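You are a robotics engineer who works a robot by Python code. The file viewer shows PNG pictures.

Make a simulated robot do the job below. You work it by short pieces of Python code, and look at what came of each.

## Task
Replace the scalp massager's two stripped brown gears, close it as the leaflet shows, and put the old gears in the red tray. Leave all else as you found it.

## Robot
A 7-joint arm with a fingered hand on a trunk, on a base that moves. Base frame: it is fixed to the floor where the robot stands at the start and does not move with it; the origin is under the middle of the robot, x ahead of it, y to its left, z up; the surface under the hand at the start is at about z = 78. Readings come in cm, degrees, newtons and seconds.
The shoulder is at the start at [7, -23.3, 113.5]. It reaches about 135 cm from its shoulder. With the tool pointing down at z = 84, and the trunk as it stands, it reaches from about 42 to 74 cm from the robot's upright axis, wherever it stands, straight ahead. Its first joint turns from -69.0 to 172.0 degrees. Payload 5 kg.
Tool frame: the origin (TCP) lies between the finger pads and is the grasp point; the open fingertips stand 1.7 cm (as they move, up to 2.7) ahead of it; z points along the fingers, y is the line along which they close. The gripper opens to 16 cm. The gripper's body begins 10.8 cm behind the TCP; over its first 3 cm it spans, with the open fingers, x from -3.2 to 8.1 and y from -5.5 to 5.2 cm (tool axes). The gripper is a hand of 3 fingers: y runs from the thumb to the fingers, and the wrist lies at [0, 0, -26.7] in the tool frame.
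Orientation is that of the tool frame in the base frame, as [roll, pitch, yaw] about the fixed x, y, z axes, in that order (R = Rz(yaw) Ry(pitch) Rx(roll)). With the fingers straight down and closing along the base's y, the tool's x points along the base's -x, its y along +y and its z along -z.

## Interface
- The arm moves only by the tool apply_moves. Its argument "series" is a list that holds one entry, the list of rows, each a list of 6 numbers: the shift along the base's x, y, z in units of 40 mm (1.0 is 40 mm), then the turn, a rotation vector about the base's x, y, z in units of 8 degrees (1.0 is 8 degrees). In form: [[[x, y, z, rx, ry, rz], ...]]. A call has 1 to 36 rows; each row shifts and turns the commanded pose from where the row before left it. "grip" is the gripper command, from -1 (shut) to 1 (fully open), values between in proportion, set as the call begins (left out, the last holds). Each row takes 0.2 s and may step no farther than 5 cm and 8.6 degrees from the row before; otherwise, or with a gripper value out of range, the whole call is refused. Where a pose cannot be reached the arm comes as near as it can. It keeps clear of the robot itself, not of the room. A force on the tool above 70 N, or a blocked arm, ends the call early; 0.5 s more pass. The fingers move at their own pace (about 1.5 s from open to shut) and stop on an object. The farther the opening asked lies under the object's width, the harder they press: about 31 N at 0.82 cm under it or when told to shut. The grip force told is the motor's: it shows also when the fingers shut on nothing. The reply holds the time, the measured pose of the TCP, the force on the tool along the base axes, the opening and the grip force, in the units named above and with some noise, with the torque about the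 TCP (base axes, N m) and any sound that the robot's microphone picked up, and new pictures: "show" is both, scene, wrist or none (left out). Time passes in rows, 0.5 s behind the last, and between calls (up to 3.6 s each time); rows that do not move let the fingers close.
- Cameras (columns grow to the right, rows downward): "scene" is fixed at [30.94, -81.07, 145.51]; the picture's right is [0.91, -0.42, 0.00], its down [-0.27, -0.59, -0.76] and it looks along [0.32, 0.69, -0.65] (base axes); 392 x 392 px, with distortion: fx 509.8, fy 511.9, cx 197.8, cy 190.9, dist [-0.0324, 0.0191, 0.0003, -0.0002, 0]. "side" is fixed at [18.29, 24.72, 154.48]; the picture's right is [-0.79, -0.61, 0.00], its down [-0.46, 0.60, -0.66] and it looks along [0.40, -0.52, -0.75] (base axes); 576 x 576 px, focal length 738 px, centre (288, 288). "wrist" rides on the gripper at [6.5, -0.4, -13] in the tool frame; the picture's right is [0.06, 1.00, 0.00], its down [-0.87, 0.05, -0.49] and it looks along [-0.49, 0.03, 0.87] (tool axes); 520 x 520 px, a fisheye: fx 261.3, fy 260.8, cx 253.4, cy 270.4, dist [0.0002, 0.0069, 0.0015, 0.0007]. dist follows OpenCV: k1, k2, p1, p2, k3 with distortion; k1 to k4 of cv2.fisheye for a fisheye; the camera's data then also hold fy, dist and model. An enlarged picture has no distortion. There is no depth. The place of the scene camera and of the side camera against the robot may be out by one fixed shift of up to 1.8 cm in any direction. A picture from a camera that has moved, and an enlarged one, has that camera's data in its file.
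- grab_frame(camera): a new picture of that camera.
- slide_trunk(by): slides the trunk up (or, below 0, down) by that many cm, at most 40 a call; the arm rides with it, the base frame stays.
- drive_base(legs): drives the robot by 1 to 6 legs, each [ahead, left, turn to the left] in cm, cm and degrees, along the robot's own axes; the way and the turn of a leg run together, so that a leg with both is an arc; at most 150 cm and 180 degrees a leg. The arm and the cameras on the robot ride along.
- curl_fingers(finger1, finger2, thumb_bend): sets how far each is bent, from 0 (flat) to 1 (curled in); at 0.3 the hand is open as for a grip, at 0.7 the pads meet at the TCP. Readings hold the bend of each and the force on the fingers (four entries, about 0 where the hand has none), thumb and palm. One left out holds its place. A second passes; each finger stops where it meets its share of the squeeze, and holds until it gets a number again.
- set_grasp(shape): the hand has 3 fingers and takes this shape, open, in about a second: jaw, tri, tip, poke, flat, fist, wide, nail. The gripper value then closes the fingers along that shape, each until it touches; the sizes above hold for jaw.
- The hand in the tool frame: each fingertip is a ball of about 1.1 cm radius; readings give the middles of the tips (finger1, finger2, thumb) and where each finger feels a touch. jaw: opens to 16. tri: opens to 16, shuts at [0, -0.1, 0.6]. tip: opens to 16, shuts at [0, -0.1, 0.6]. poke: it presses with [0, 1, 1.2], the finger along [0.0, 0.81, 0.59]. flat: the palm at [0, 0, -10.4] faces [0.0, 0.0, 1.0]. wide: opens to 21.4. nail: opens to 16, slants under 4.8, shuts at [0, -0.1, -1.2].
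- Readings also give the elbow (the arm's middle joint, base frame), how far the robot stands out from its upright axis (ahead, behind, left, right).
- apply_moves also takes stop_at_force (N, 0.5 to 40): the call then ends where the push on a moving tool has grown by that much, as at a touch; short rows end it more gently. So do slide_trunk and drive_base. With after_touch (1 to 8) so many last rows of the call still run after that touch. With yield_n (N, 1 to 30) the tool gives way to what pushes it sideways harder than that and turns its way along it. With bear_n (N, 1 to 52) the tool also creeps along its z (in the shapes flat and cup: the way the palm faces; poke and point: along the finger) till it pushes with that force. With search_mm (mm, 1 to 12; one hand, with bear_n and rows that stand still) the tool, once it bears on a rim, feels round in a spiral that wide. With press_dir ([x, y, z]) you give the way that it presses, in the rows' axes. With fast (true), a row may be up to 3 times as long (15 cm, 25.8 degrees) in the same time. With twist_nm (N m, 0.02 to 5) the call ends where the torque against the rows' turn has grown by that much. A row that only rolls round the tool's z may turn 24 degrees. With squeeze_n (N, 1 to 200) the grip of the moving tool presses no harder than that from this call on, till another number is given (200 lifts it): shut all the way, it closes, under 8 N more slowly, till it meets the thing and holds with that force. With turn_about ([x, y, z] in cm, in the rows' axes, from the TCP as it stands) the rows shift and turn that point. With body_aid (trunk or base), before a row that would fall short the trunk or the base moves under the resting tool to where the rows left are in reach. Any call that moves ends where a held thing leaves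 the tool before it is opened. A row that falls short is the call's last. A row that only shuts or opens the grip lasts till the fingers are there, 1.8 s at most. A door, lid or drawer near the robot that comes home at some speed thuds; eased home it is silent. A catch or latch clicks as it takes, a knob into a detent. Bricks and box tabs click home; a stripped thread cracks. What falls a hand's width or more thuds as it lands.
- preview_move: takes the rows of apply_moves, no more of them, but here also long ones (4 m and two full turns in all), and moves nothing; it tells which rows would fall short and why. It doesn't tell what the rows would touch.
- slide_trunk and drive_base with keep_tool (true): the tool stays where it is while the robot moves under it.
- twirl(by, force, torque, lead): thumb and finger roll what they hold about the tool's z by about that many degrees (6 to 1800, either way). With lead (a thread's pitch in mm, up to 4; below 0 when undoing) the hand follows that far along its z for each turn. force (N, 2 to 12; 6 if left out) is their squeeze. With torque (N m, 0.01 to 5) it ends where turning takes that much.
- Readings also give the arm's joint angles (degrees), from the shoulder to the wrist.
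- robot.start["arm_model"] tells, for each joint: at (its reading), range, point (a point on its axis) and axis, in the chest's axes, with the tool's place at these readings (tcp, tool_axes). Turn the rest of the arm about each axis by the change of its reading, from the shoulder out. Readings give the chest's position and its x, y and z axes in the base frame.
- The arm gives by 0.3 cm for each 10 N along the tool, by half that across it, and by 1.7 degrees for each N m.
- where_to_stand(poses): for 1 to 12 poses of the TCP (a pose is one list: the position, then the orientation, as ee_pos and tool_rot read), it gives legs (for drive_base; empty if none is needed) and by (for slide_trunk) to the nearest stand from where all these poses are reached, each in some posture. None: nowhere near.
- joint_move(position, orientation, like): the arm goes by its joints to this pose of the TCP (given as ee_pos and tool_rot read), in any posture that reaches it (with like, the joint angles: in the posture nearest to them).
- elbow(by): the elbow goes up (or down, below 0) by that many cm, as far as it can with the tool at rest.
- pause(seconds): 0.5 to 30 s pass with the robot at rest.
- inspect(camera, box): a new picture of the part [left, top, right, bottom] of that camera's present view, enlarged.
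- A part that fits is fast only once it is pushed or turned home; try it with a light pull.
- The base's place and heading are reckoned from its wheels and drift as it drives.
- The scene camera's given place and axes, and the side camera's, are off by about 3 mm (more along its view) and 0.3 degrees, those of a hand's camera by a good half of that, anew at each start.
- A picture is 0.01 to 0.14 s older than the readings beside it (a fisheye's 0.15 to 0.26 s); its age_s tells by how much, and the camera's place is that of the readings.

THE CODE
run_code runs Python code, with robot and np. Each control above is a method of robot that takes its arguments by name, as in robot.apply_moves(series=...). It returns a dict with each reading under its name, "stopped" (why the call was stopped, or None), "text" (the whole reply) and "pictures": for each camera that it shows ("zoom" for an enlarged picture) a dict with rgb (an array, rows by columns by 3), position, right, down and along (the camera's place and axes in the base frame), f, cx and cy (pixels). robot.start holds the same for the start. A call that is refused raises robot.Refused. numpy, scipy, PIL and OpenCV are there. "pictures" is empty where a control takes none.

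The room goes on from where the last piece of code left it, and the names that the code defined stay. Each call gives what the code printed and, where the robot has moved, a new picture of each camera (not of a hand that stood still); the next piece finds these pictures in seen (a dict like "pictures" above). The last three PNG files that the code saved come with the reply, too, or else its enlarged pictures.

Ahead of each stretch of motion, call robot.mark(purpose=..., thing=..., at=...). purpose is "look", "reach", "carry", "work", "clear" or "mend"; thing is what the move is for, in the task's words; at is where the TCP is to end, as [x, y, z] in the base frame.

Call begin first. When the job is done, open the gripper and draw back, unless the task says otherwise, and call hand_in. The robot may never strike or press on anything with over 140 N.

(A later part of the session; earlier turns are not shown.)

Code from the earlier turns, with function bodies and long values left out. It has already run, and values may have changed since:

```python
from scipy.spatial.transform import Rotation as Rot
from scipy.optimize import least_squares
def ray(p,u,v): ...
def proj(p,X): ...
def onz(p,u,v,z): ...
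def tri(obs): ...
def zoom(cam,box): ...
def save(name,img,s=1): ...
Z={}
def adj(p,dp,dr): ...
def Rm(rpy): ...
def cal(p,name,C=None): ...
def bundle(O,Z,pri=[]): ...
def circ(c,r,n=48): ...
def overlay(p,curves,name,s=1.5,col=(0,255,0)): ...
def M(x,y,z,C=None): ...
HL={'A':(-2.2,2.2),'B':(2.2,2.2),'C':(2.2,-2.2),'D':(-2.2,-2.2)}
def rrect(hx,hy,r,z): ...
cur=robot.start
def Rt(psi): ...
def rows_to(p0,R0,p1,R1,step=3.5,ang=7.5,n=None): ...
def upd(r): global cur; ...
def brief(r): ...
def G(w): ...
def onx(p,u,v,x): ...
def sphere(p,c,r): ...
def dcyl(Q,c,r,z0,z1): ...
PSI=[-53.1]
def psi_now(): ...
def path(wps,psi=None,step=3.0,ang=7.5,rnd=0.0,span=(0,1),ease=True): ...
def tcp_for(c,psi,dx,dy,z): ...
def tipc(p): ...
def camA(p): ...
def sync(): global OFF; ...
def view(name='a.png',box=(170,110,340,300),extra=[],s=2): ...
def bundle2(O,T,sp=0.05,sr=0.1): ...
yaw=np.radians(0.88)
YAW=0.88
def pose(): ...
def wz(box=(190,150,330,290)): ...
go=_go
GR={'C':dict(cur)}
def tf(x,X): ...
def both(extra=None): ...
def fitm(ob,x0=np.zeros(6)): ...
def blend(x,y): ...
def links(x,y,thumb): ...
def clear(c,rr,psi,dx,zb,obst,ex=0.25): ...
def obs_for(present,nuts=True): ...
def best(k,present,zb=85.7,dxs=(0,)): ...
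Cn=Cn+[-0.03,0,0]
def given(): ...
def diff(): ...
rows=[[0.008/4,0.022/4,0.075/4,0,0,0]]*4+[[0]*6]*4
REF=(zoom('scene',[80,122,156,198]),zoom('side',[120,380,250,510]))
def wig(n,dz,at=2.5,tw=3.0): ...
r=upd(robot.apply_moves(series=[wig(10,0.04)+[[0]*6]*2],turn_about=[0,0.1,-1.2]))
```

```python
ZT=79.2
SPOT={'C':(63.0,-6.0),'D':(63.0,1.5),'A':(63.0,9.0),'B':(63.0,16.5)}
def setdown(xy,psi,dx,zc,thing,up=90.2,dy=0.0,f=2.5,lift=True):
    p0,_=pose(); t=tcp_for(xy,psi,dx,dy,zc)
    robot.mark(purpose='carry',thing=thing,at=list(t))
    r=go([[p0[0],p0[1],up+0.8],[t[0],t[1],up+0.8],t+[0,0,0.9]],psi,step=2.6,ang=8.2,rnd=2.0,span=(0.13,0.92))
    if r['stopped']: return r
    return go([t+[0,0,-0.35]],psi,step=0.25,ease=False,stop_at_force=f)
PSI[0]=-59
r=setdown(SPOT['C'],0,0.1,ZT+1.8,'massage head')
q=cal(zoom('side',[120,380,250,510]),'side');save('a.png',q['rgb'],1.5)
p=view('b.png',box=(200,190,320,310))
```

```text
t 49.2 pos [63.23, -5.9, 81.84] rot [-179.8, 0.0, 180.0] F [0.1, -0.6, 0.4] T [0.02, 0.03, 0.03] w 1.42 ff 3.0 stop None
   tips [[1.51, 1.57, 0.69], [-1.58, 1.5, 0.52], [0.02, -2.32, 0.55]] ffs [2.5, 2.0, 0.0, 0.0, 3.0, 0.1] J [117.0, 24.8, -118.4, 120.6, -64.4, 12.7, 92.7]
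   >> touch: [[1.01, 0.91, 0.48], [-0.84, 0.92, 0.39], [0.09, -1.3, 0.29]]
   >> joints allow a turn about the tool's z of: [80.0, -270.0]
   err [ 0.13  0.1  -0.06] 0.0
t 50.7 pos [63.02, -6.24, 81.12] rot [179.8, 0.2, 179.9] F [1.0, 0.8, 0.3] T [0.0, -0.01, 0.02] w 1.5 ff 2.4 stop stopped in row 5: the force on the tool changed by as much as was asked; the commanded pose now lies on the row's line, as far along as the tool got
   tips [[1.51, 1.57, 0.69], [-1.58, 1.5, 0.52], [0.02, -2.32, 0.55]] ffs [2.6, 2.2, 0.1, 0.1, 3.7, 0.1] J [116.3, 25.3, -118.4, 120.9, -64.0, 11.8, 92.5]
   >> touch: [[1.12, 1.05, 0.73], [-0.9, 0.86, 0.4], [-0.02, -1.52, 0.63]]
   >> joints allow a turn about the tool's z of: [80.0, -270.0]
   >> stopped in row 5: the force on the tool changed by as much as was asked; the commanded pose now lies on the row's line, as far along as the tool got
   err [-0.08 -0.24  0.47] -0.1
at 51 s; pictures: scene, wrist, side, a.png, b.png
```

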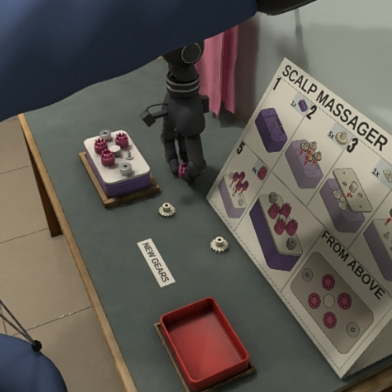

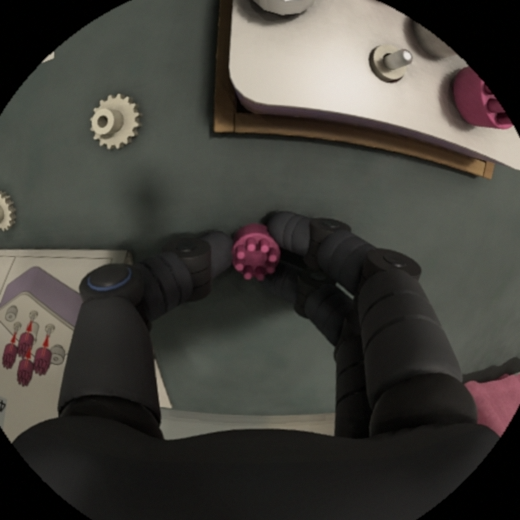

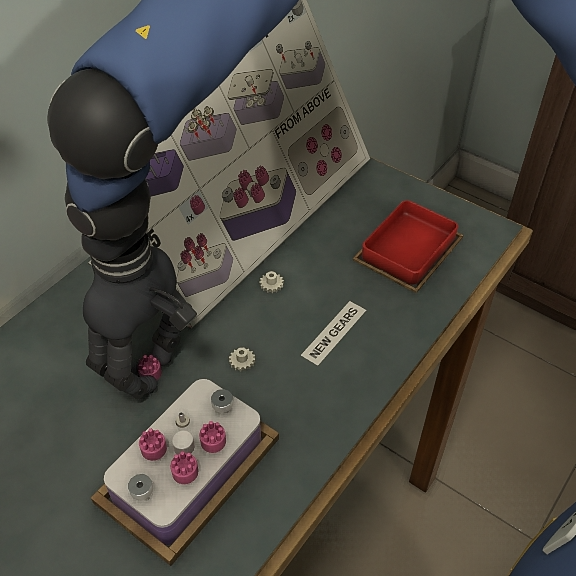

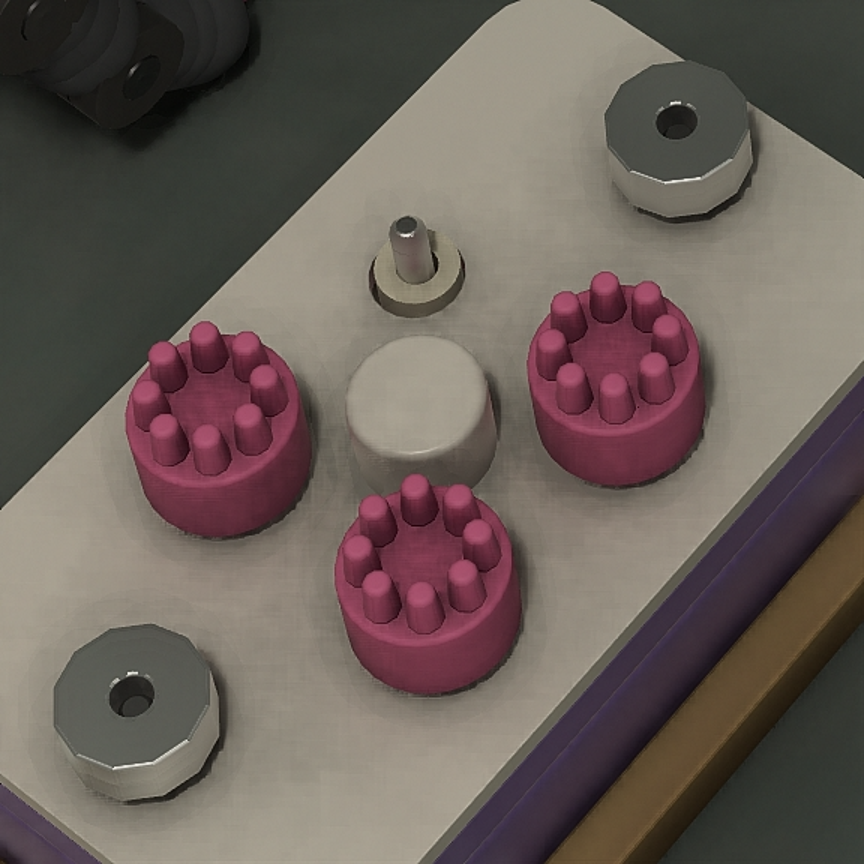

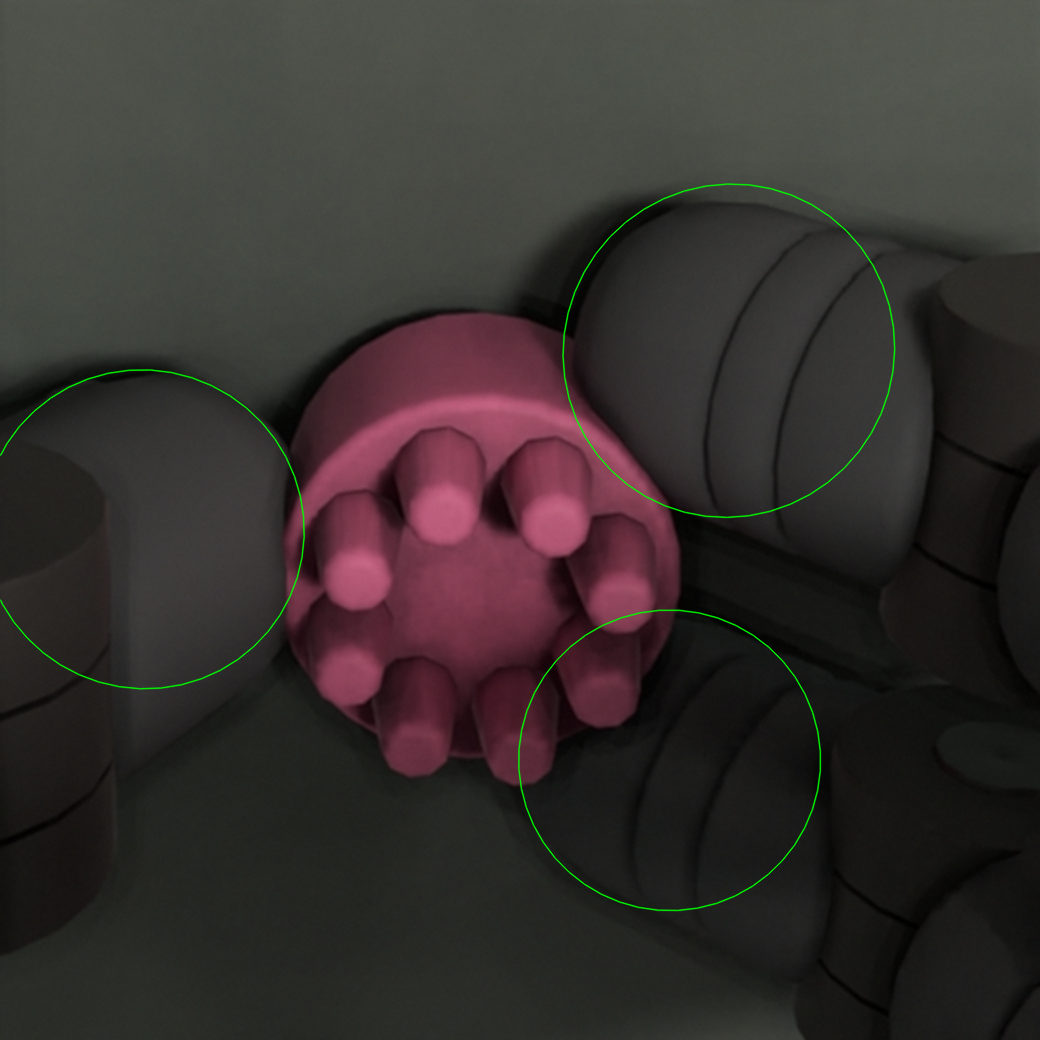

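```python
for n,(u,v) in dict(pin=(407,226),hub=(417,266)).items():
    f=lambda z:onz(q,u/1.5,v/1.5,z[0])[:2]-M(*HL['C'],0)[:2]-[0.08,-0.02]
    s=least_squares(f,[85.]); print(n,s.x,s.fun)
Cn=Cn+[0.07,-0.02,0]; print(Cn)
# pose estimate: commanded steps, fused with the two noisy readings
EST=np.array(cur['ee_pos'],float)+[0.05,0.1,0]; VAR=np.full(3,0.08**2); EPS=0.0
GV=np.array([6.53,-0.5,-13.06])
def meas():
    p=robot.grab_frame(camera='wrist')['pictures']['wrist']; R=Rot.from_euler('xyz',cur['tool_rot'],degrees=True)
    return np.array(cur['ee_pos'],float),p['position']-R.apply(GV)
def fuse(d,r,dpsi=0):
    global EST,VAR
    a,b=meas(); m=(a+b)/2; pred=EST+d; n=np.linalg.norm(d)
    V=VAR+(0.02+0.003*n+0.0005*abs(dpsi))**2
    if r['stopped']: V=V+(np.abs(d)>0.15)*1.0
    K=V/(V+0.07**2); EST=pred+K*(m-pred); VAR=V*(1-K)
    return pred,a,b
def pose():
    return EST.copy(),Rot.from_euler('xyz',cur['tool_rot'],degrees=True)
def raw(rows,quiet=False,**kw):
    d=np.zeros(3);dp=0
    while rows:
        k=len(rows) if len(rows)<=36 else min(36,len(rows)//2+1)
        r=upd(robot.apply_moves(series=[[[float(x) for x in a] for a in rows[:k]]],**kw)); A=np.array(rows[:k],float); d+=A[:,:3].sum(0)*4; dp+=A[:,5].sum()*8
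        rows=rows[k:]; kw.pop('grip',None)
        if r['stopped']: break
    if 'bear_n' in kw or 'yield_n' in kw:
        VAR[2]+=1; VAR[:2]+=(0.3 if ('yield_n' in kw or 'search_mm' in kw) else 0)
    pred,a,b=fuse(d,r,dp)
    if not quiet: brief(r); print('   pred',pred,'read-pred',a-pred,'cam-pred',b-pred,'EST',EST)
    return r
def go(wps,psi=None,w=None,step=3.0,ang=7.5,rnd=0.0,span=(0,1),ease=True,hold=0,pre=0,**kw):
    rows,psi=path(wps,psi,step,ang,rnd,span,ease); rows=[[0]*6]*pre+rows+[[0]*6]*hold
    if w is not None: kw['grip']=G(w)
    r=raw(rows,**kw); PSI[0]=psi; return r
def release(w,thing):
    robot.mark(purpose='clear',thing=thing,at=list(EST+[0,0,3]))
    return raw([[0]*6,[0]*6,[0,0,0.3/4,0,0,0],[0,0,0.9/4,0,0,0]],grip=G(w),quiet=True)
def hover(t,psi,w,thing,up=90.5,h=2.6,span=(0.25,0.9),pre=2,hold=2):
    p0=EST.copy(); robot.mark(purpose='reach',thing=thing,at=list(t))
    return go([[p0[0],p0[1],up+0.8],[t[0],t[1],up+0.8],t+[0,0,h]],psi,w=w,step=2.6,ang=8.2,rnd=2.0,span=span,pre=pre,hold=hold)
psiD=76+YAW; tD=tcp_for(M(*HL['D'],0),psiD,0,0,86.33)
r=hover(tD,psiD,3.0,'massage head')
def hv(name='a.png',ks='ABCD'):
    return view(name,extra=[circ(M(*HL[k],86.18),1.3) for k in ks]+[M(*HL[k],87.0)[None] for k in ks]+[circ(M(0,0,85.8),1.07)])
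p=hv(ks='ABD')
```

```text
pin [85.842] [-0.023 -0.03 ]
hub [84.601] [-0.038 -0.051]
[50.647  0.483 86.587]
t 55.2 pos [48.41, -1.75, 88.99] rot [-179.9, 0.3, -102.9] F [-0.5, 0.4, 0.4] T [0.0, -0.01, 0.0] w 3.08 ff 0.0 stop None
   tips [[1.53, 2.52, 0.59], [-1.48, 2.66, 0.6], [-0.03, -2.66, 0.55]] ffs [0.0, 0.0, 0.0, 0.1, 0.0, 0.1] J [125.9, 21.3, -111.6, 137.0, -60.7, 17.0, 36.7]
   >> mean force: [0.01, -0.05, -0.31]
   >> joints allow a turn about the tool's z of: [130.0, -210.0]
   pred [48.481 -1.75  88.93 ] read-pred [-0.071  0.     0.06 ] cam-pred [-0.214  0.099  0.064] EST [48.369 -1.711 88.979]
at 55 s; pictures: scene, wrist, side, a.png
```

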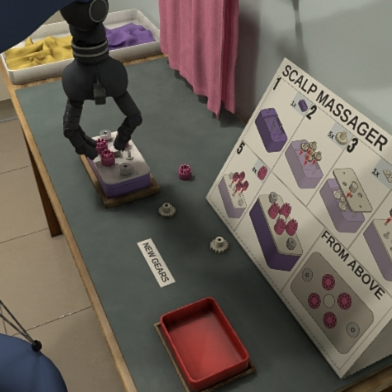

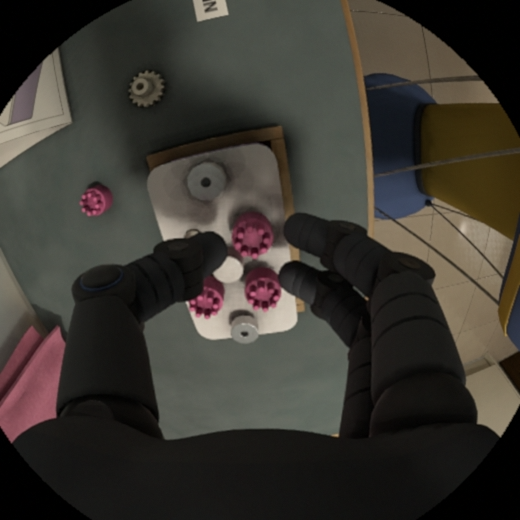

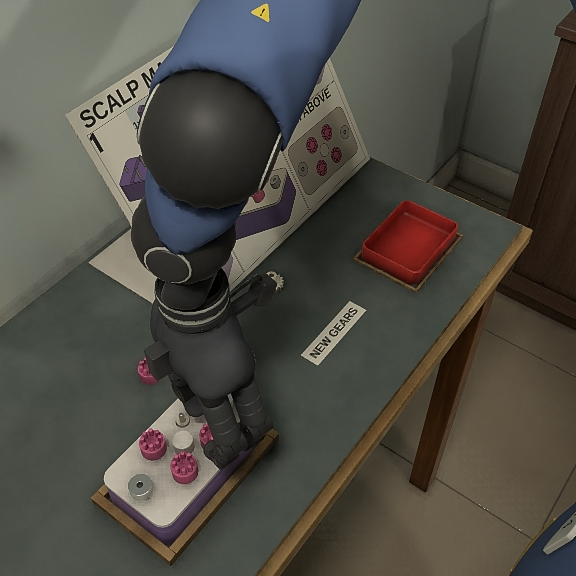

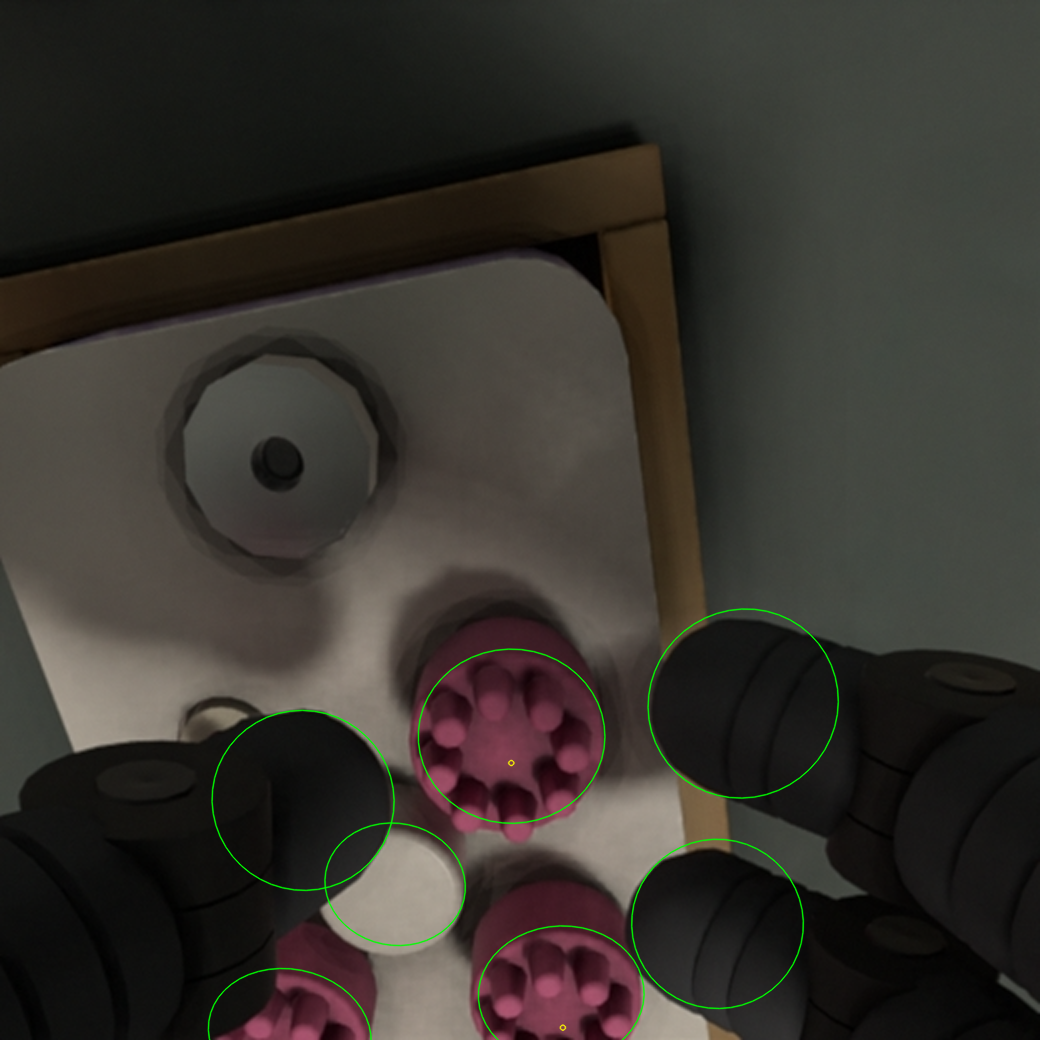

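```python
def fix(p,u,v,X,s=2,k=1.0):
    global EST
    d=np.array(X)-onz(p,u/s,v/s,X[2]); d[2]=0; EST=EST+k*d; VAR[:2]=0.03**2; print('fix',d)
fix(p,505,766.5,M(*HL['D'],87.0))
def grasp(t,psi,sq,n=7,f=4):
    r=go([t+[0,0,min(1.8,(EST[2]-t[2])*0.7)],t],psi,step=0.8,rnd=0.4,span=(0,0.3),stop_at_force=f)
    if r['stopped']: return r
    return raw([[0]*6]*n,grip=-1,squeeze_n=sq)
r=grasp(tD,psiD,3.5)
if not r['stopped']:
    GR['D']=dict(cur); REF=(zoom('scene',[80,122,156,198]),zoom('side',[120,380,250,510]))
    robot.mark(purpose='work',thing='massage head',at=list(EST+[0,0,1.5]))
    r=raw([[0,0,0.12/4,0,0,0]]+wig(8,0.04,2.0,6.0)+[[0]*6]*2,turn_about=[0,0,-1.0]); diff()
```

```text
fix [-0.092 -0.036  0.   ]
t 56.7 pos [48.74, -1.65, 86.24] rot [180.0, -0.1, -103.4] F [-0.5, 0.1, 0.6] T [0.0, 0.0, 0.01] w 3.08 ff 0.1 stop None
   tips [[1.53, 2.52, 0.59], [-1.48, 2.66, 0.6], [-0.03, -2.66, 0.55]] ffs [0.1, 0.0, 0.0, 0.1, 0.1, 0.1] J [123.5, 20.3, -112.9, 136.5, -60.9, 14.4, 36.8]
   >> joints allow a turn about the tool's z of: [130.0, -210.0]
   pred [48.481 -1.75  86.33 ] read-pred [ 0.259  0.1   -0.09 ] cam-pred [0.19  0.066 0.079] EST [48.539 -1.729 86.327]
t 58.6 pos [48.73, -1.66, 86.27] rot [-179.9, -0.1, -103.4] F [0.2, 0.2, -0.9] T [-0.01, 0.01, -0.01] w 1.64 ff 2.9 stop None
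   tips [[1.45, 1.76, 0.65], [-1.53, 1.78, 0.52], [0.01, -2.4, 0.46]] ffs [1.9, 1.4, 0.0, 0.1, 3.4, 0.0] J [123.5, 20.3, -112.9, 136.5, -60.9, 14.4, 36.8]
   >> mean force: [0.12, 0.02, 0.18]
   >> touch: [[0.94, 1.09, 0.47], [-0.76, 1.09, 0.5], [0.2, -1.28, 0.41]]
   >> joints allow a turn about the tool's z of: [130.0, -210.0]
   pred [48.539 -1.729 86.327] read-pred [ 0.191  0.069 -0.057] cam-pred [0.125 0.03  0.111] EST [48.579 -1.717 86.337]
Traceback (most recent call last):
  File "code48", line 14, in <module>
    r=raw([[0,0,0.12/4,0,0,0]]+wig(8,0.04,2.0,6.0)+[[0]*6]*2,turn_about=[0,0,-1.0]); diff()
  File "code47", line 25, in raw
    r=upd(robot.apply_moves(series=[[[float(x) for x in a] for a in rows[:k]]],**kw)); A=np.array(rows[:k],float); d+=A[:,:3].sum(0)*4; dp+=A[:,5].sum()*8
          ~~~~~~~~~~~~~~~~~^^^^^^^^^^^^^^^^^^^^^^^^^^^^^^^^^^^^^^^^^^^^^^^^^^^^^^^^^
Refused: row 4 steps farther than a row can; nothing moved
at 59 s; pictures: scene, wrist, side, 145_zoom.png, 146_zoom.png
```

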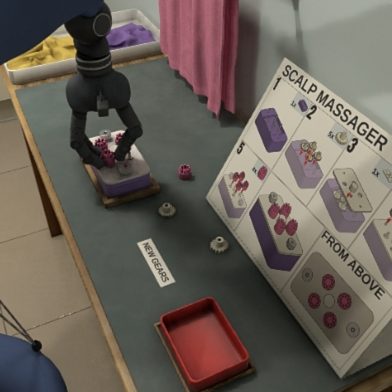

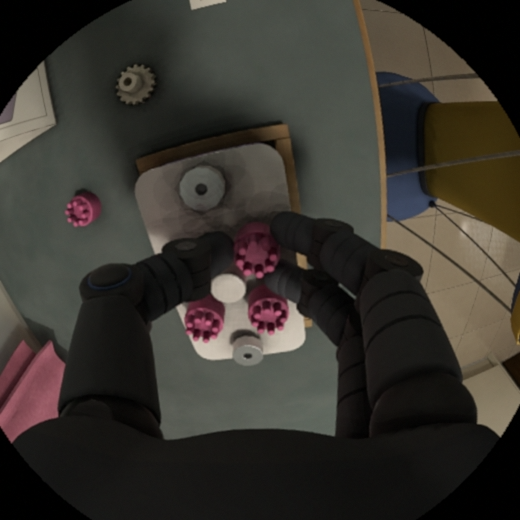

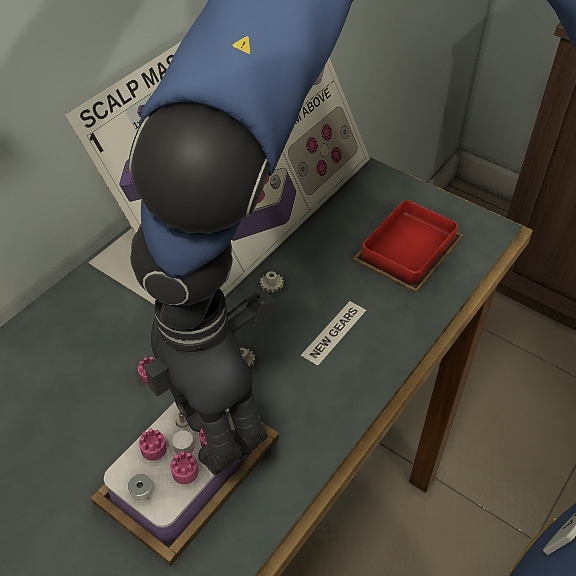

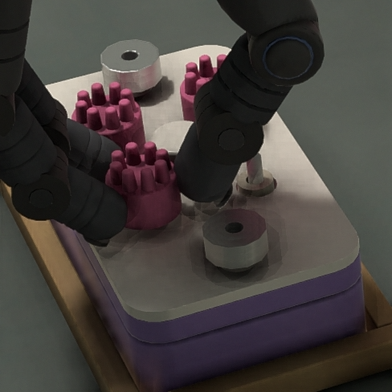

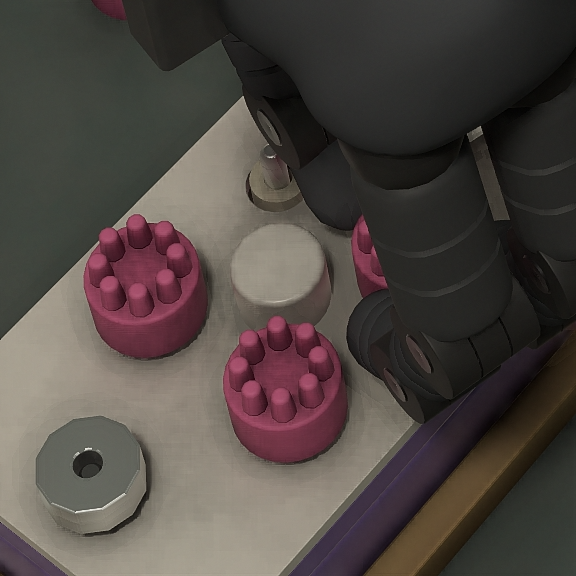

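```python
def wig(n,dz,at=2.5,tw=3.0):
    K=[np.zeros(3)]
    for i in range(n):
        d=np.radians(90*(i//2)+45*(i//4)); s=1 if i%2==0 else -1
        K.append(np.array([s*at*np.cos(d),s*at*np.sin(d),s*tw]))
    K.append(np.zeros(3)); rows=[]
    for i in range(len(K)-1):
        m=1 if i in(0,len(K)-2) else 2
        rows+=[[0,0,dz/4]+list((K[i+1]-K[i])/8/m)]*m
    return rows
r=raw([[0,0,0.12/4,0,0,0]]+wig(8,0.04,2.5,6.0)+[[0]*6]*2,turn_about=[0,0,-1.0]); diff()
```

```text
t 62.6 pos [48.61, -1.76, 86.97] rot [-179.7, -0.2, -103.1] F [-0.9, -1.1, -2.6] T [-0.02, -0.01, -0.03] w 1.64 ff 3.5 stop None
   tips [[1.45, 1.79, 0.67], [-1.51, 1.55, 0.72], [0.03, -2.19, 0.52]] ffs [2.6, 1.2, 0.0, 0.0, 1.9, 0.1] J [123.9, 20.4, -112.4, 136.6, -61.2, 14.9, 36.8]
   >> mean force: [-0.23, 0.25, -2.48]
   >> touch: [[0.95, 1.09, 0.66], [-0.81, 1.13, 0.69], [0.01, -1.33, 0.75]]
   >> joints allow a turn about the tool's z of: [130.0, -210.0]
   pred [48.579 -1.717 87.097] read-pred [ 0.031 -0.043 -0.127] cam-pred [-0.11   0.04  -0.012] EST [48.569 -1.717 87.075]
at 63 s; pictures: scene, wrist, side, a.png, b.png
```

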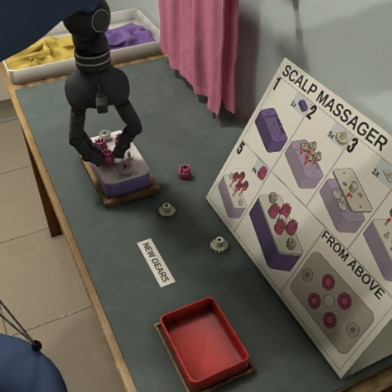

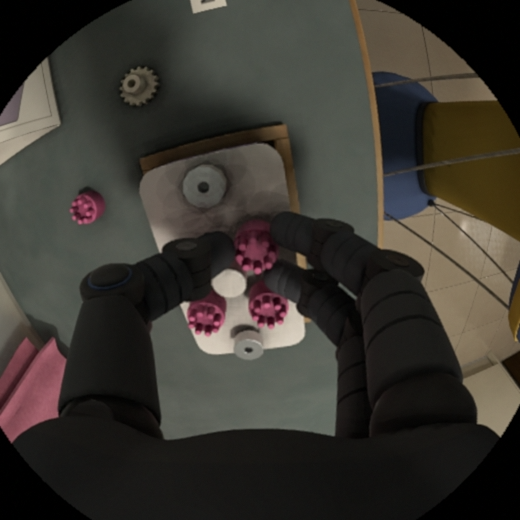

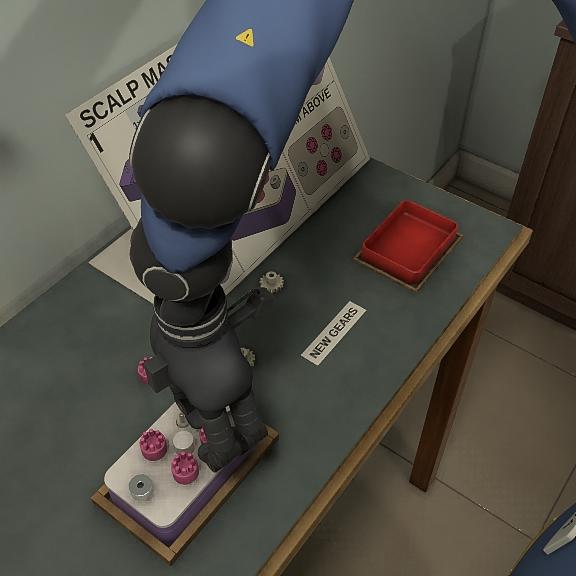

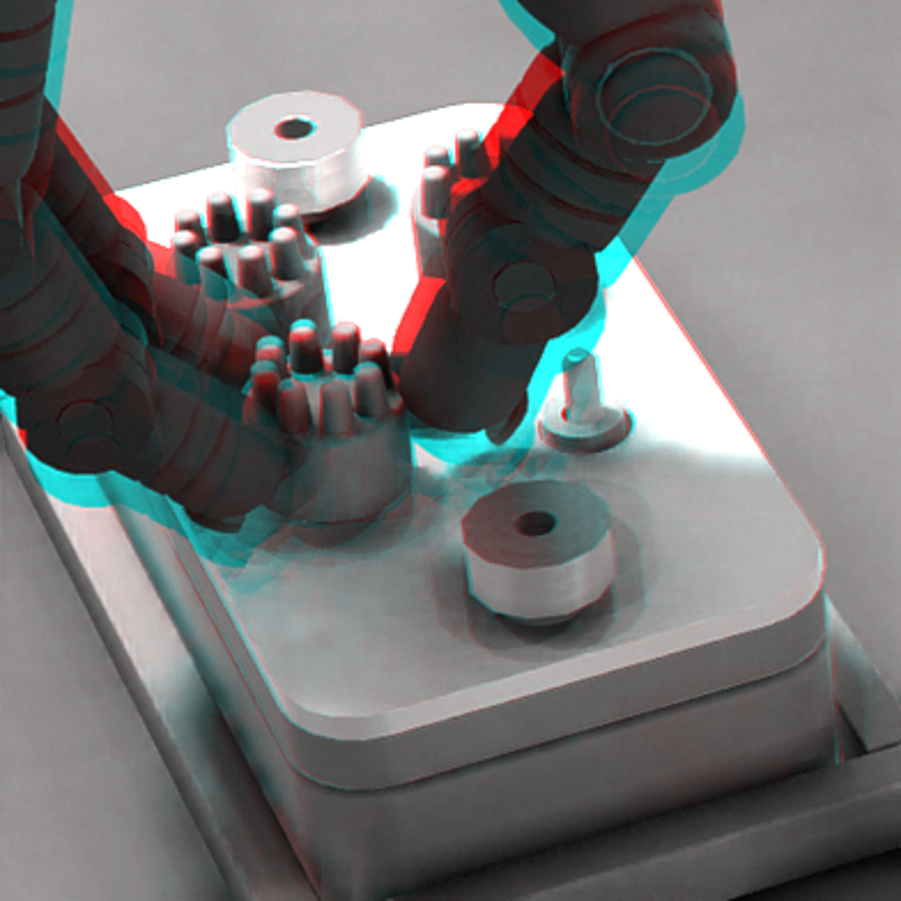

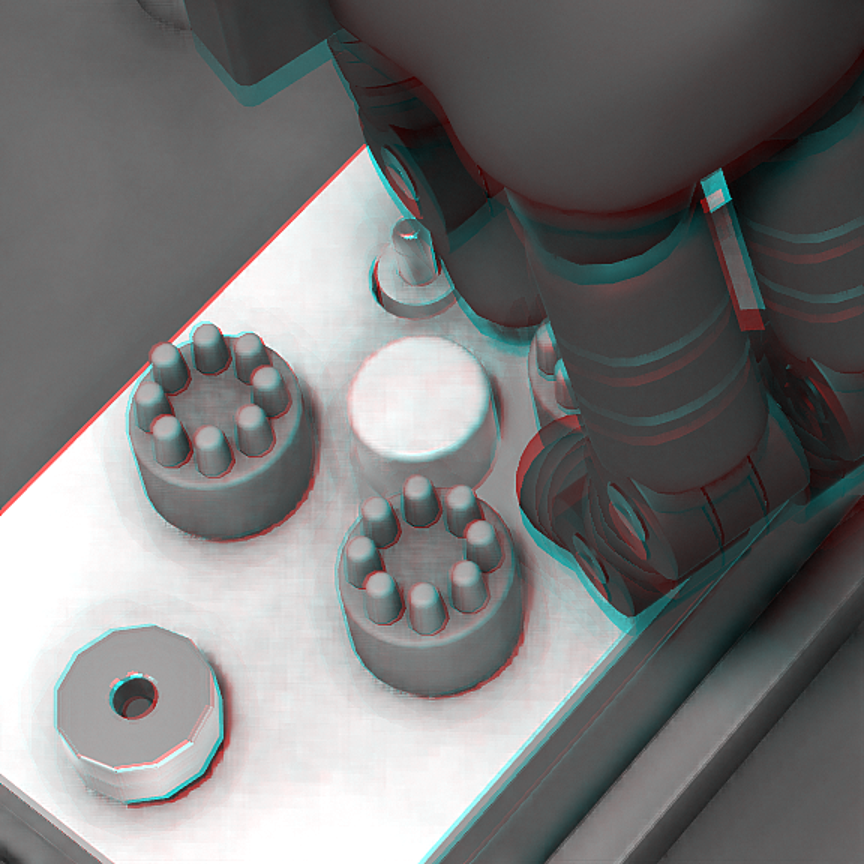

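```python
robot.mark(purpose='mend',thing='massage head',at=list(tD))
Cn=Cn+[-0.04,0.01,0]; tD=tcp_for(M(*HL['D'],0),psiD,0,0,86.3)
r=go([tD],psiD,w=2.8,pre=1,step=0.4,ease=False,quiet=True)
r=raw([[0]*6]*7,grip=-1,squeeze_n=11)
GR['D']=dict(cur); REF=(zoom('scene',[80,122,156,198]),zoom('side',[120,380,250,510]))
robot.mark(purpose='work',thing='massage head',at=list(EST+[0,0,1.5]))
r=raw([[0,0,0.12/4,0,0,0]]+wig(8,0.035,2.5,7.0)+[[0]*6]*2,turn_about=[0,0,-1.0]); diff()
```

```text
t 66.2 pos [48.5, -1.77, 86.3] rot [179.5, 0.0, -103.3] F [0.3, -0.3, 0.5] T [-0.02, -0.04, -0.05] w 1.56 ff 9.6 stop None
   tips [[1.45, 1.54, 0.56], [-1.5, 1.51, 0.63], [-0.08, -2.19, 0.51]] ffs [4.9, 3.0, 0.0, 0.0, 8.5, 0.1] J [123.6, 20.6, -112.9, 136.6, -60.6, 14.7, 36.6]
   >> mean force: [0.61, -0.16, -0.08]
   >> touch: [[0.95, 0.85, 0.48], [-0.81, 0.98, 0.32], [-0.1, -1.22, 0.48]]
   >> joints allow a turn about the tool's z of: [130.0, -210.0]
   pred [48.438 -1.751 86.318] read-pred [ 0.062 -0.019 -0.018] cam-pred [-0.053 -0.062  0.026] EST [48.439 -1.762 86.32 ]
t 70.3 pos [48.55, -1.73, 87.19] rot [179.5, 0.1, -103.3] F [0.3, 0.5, -0.1] T [-0.01, 0.01, 0.02] w 1.5 ff 7.6 stop None
   tips [[1.54, 1.56, 0.72], [-1.45, 1.44, 0.67], [-0.01, -2.25, 0.39]] ffs [6.3, 4.5, 0.0, 0.0, 9.0, 0.0] J [124.1, 20.8, -112.7, 136.7, -60.5, 15.2, 36.6]
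   >> mean force: [0.62, -0.03, 0.15]
   >> touch: [[0.97, 0.93, 0.52], [-0.86, 0.88, 0.34], [0.01, -1.36, 0.31]]
   >> joints allow a turn about the tool's z of: [130.0, -210.0]
   >> heard: pop
   pred [48.439 -1.762 87.   ] read-pred [0.111 0.032 0.19 ] cam-pred [0.001 0.06  0.047] EST [48.454 -1.75  87.032]
at 70 s; pictures: scene, wrist, side, a.png, b.png
```

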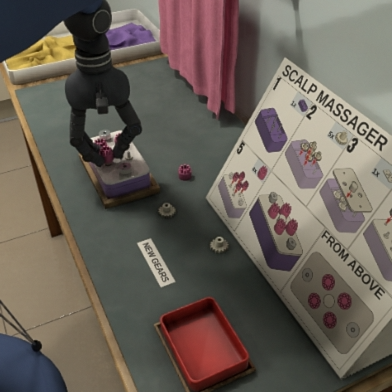

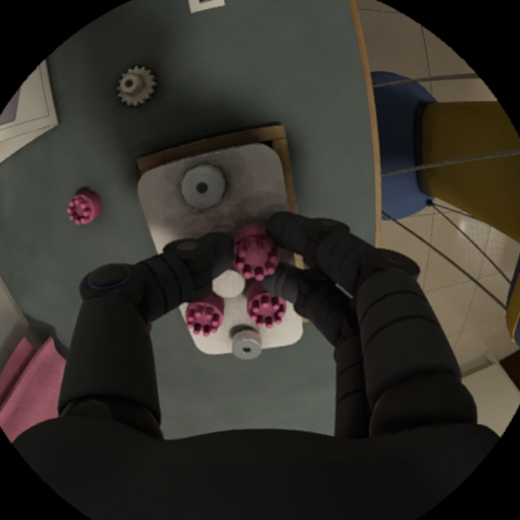

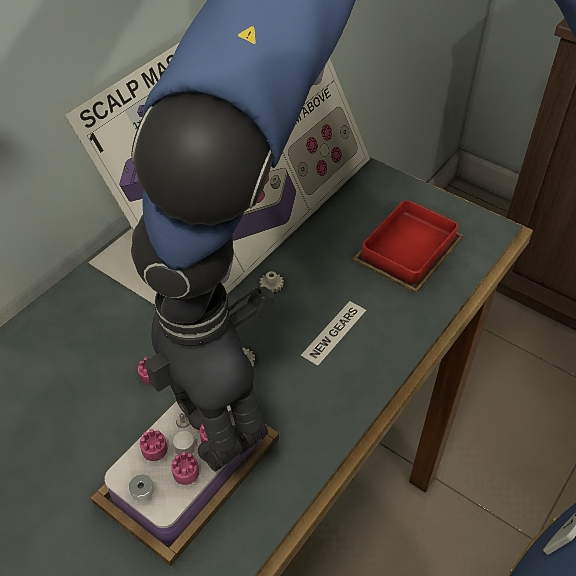

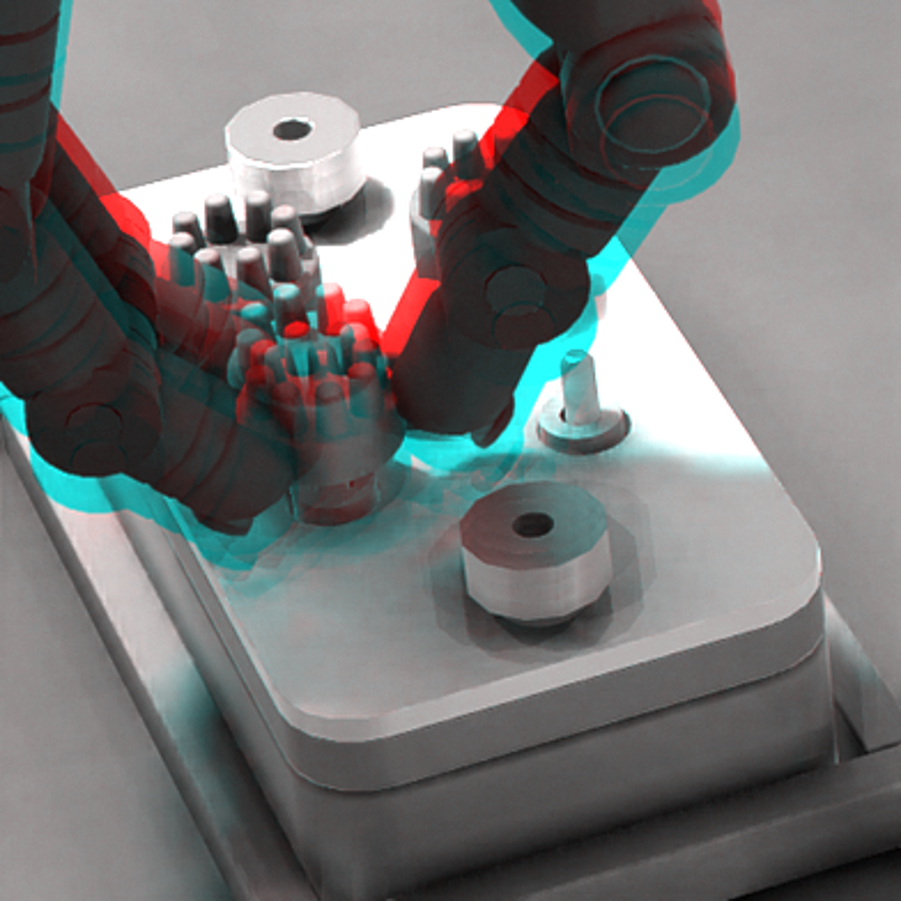

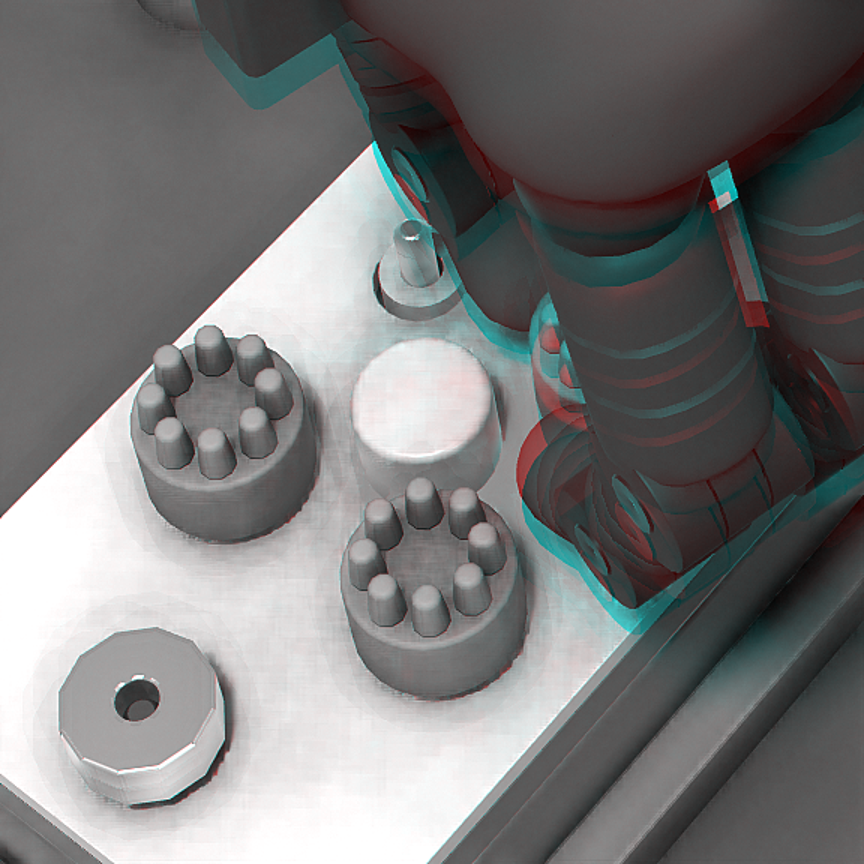

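```python
r=raw([[0,0,0.3/4,0,0,0]]*3,stop_at_force=3,squeeze_n=6)
if not r['stopped']:
    r=setdown(SPOT['D'],100,0,ZT+1.85,'massage head')
    p=view('b.png',box=(200,190,320,310))
    q=cal(zoom('side',[120,380,250,510]),'side');save('a.png',q['rgb'],1.5)
```

```text
t 71.3 pos [48.52, -1.67, 88.04] rot [179.5, 0.1, -103.3] F [-0.7, 0.9, 0.2] T [0.0, -0.01, 0.0] w 1.5 ff 5.0 stop None
   tips [[1.5, 1.62, 0.62], [-1.52, 1.48, 0.57], [0.03, -2.21, 0.46]] ffs [4.4, 2.6, 0.0, 0.0, 4.7, 0.0] J [124.8, 21.2, -112.0, 136.6, -60.8, 16.4, 36.6]
   >> touch: [[0.92, 0.93, 0.55], [-0.86, 1.0, 0.5], [-0.04, -1.38, 0.26]]
   >> joints allow a turn about the tool's z of: [130.0, -210.0]
   pred [48.454 -1.75  87.932] read-pred [0.066 0.08  0.108] cam-pred [-0.124  0.038  0.005] EST [48.446 -1.734 87.947]
t 73.9 pos [63.1, 1.43, 82.06] rot [-179.6, 0.0, -79.8] F [-0.1, -0.5, 0.0] T [0.04, 0.0, 0.03] w 1.52 ff 6.6 stop None
   tips [[1.5, 1.62, 0.62], [-1.52, 1.48, 0.57], [0.03, -2.21, 0.46]] ffs [4.5, 2.8, 0.0, 0.0, 5.1, 0.0] J [119.4, 16.2, -120.3, 117.8, -58.6, 14.9, -2.0]
   >> touch: [[0.98, 0.93, 0.48], [-0.92, 0.89, 0.42], [0.0, -1.29, 0.27]]
   >> joints allow a turn about the tool's z of: [180.0, -170.0]
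   pred [63.    1.5  81.95] read-pred [ 0.1  -0.07  0.11] cam-pred [ 0.041 -0.266 -0.053] EST [63.043  1.397 81.967]
t 75.8 pos [63.12, 1.45, 80.95] rot [-180.0, 0.3, -79.8] F [0.3, -1.1, 0.7] T [0.01, -0.01, 0.03] w 1.56 ff 5.8 stop stopped in row 6: the force on the tool changed by as much as was asked; the commanded pose now lies on the row's line, as far along as the tool got
   tips [[1.5, 1.62, 0.62], [-1.52, 1.48, 0.57], [0.03, -2.21, 0.46]] ffs [5.1, 2.9, 0.0, 0.0, 6.2, 0.0] J [118.5, 16.2, -120.5, 117.4, -58.4, 14.5, -2.3]
   >> touch: [[1.05, 0.97, 0.52], [-0.89, 0.99, 0.41], [0.16, -1.45, 0.51]]
   >> joints allow a turn about the tool's z of: [180.0, -170.0]
   >> stopped in row 6: the force on the tool changed by as much as was asked; the commanded pose now lies on the row's line, as far along as the tool got
   pred [63.   1.5 80.7] read-pred [ 0.12 -0.05  0.25] cam-pred [-0.061 -0.075  0.334] EST [63.013  1.474 80.991]
at 76 s; pictures: scene, wrist, side, b.png, a.png
```

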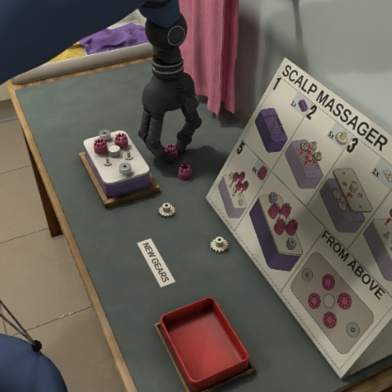

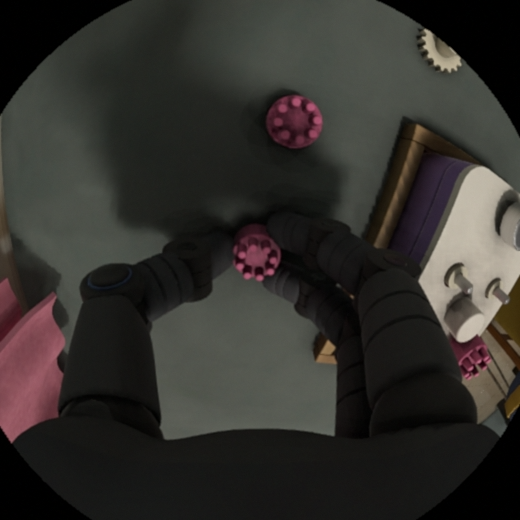

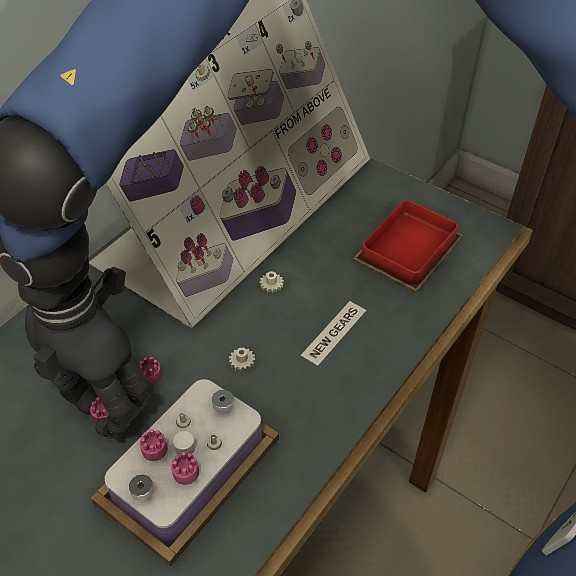

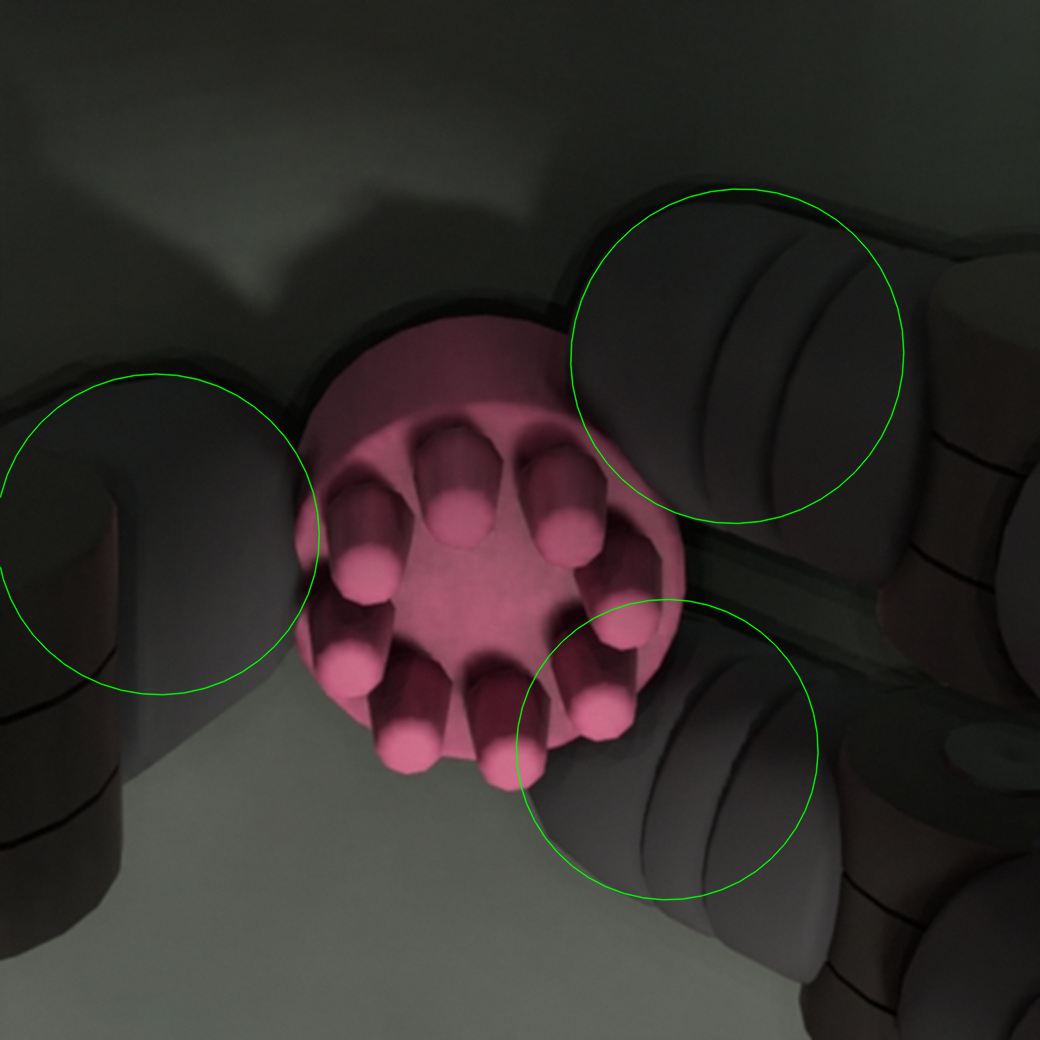

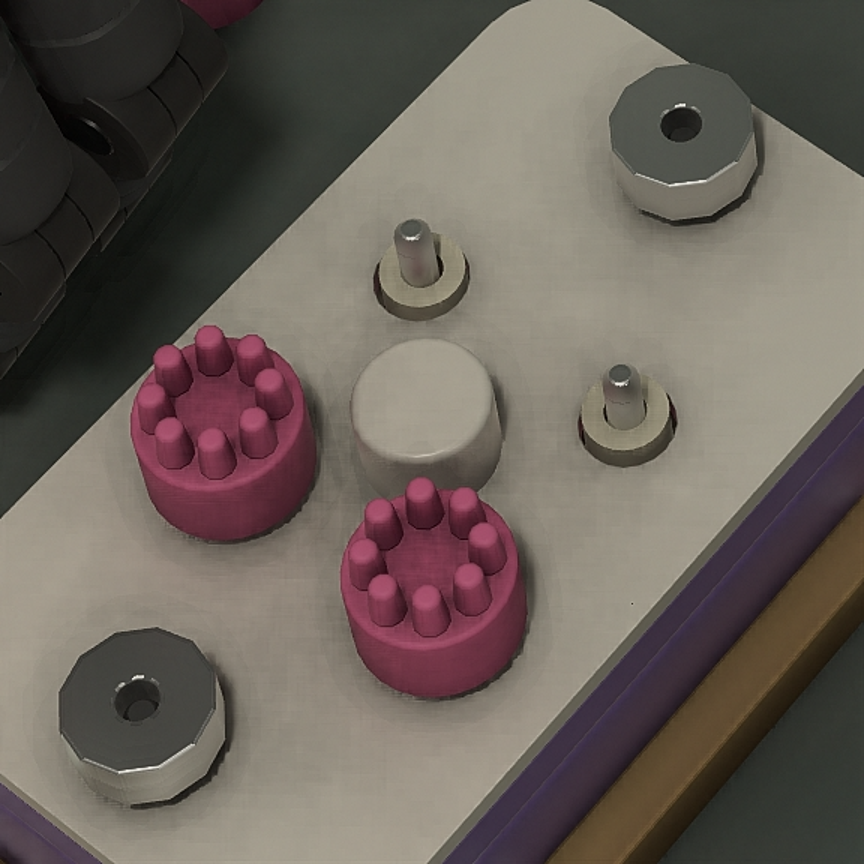

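```python
def housing(q,uL,uR,s=1.5,z=85.775,yl=6.32):
    global Cn,yaw,YAW
    a=onz(q,uL[0]/s,uL[1]/s,z);b=onz(q,uR[0]/s,uR[1]/s,z); Cn=(a+b)/2+HB; yaw=np.arctan2(-(a-b)[0],(a-b)[1])+HBY;YAW=np.degrees(yaw); print(Cn,YAW,np.linalg.norm(a-b))
HB=np.zeros(3);HBY=0; housing(cal(Z['side_m'],'side'),(131.5,702),(675.5,124.5))
housing(q,(137,700),(681,123.5))
ob=[o for o in obs_for('B') if tuple(o[0])!=HL['A']]
print([(ps,round(float(clear(HL['A'],1.25,ps,0,85.7,ob,ex=0).min()),2)) for ps in range(110,146,4)])
psiA=126+YAW; tA=tcp_for(M(*HL['A'],0),psiA,0,0,86.33)
r=hover(tA,psiA,2.75,'massage head')
p=view(box=(180,170,330,320),extra=[circ(M(*HL[k],86.18),1.3) for k in 'AB']+[M(*HL[k],87.0)[None] for k in 'AB']+[M(*HL[k],85.85)[None] for k in 'CD'])
```

```text
[50.624  0.508 85.775] 0.9876803460674094 12.676289919235627
[50.574  0.437 85.775] 0.9137612632028254 12.672095928482761
[(110, -0.52), (114, -0.33), (118, -0.14), (122, 0.07), (126, 0.28), (130, 0.29), (134, 0.18), (138, 0.08), (142, -0.08)]
t 79.8 pos [48.38, 2.54, 88.94] rot [179.9, -0.4, -53.3] F [0.4, -0.2, 0.9] T [-0.01, -0.01, 0.0] w 2.76 ff 0.0 stop None
   tips [[1.5, 2.36, 0.59], [-1.52, 2.41, 0.59], [0.04, -2.63, 0.52]] ffs [0.0, 0.1, 0.0, 0.1, 0.0, 0.0] J [127.1, 15.6, -111.9, 133.9, -58.1, 18.3, -10.0]
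   >> mean force: [0.35, -0.05, 0.01]
   >> joints allow a turn about the tool's z of: [180.0, -160.0]
   pred [48.339  2.601 88.93 ] read-pred [ 0.041 -0.061  0.01 ] cam-pred [-0.056 -0.011 -0.024] EST [48.334  2.578 88.925]
at 80 s; pictures: scene, wrist, side, a.png
```

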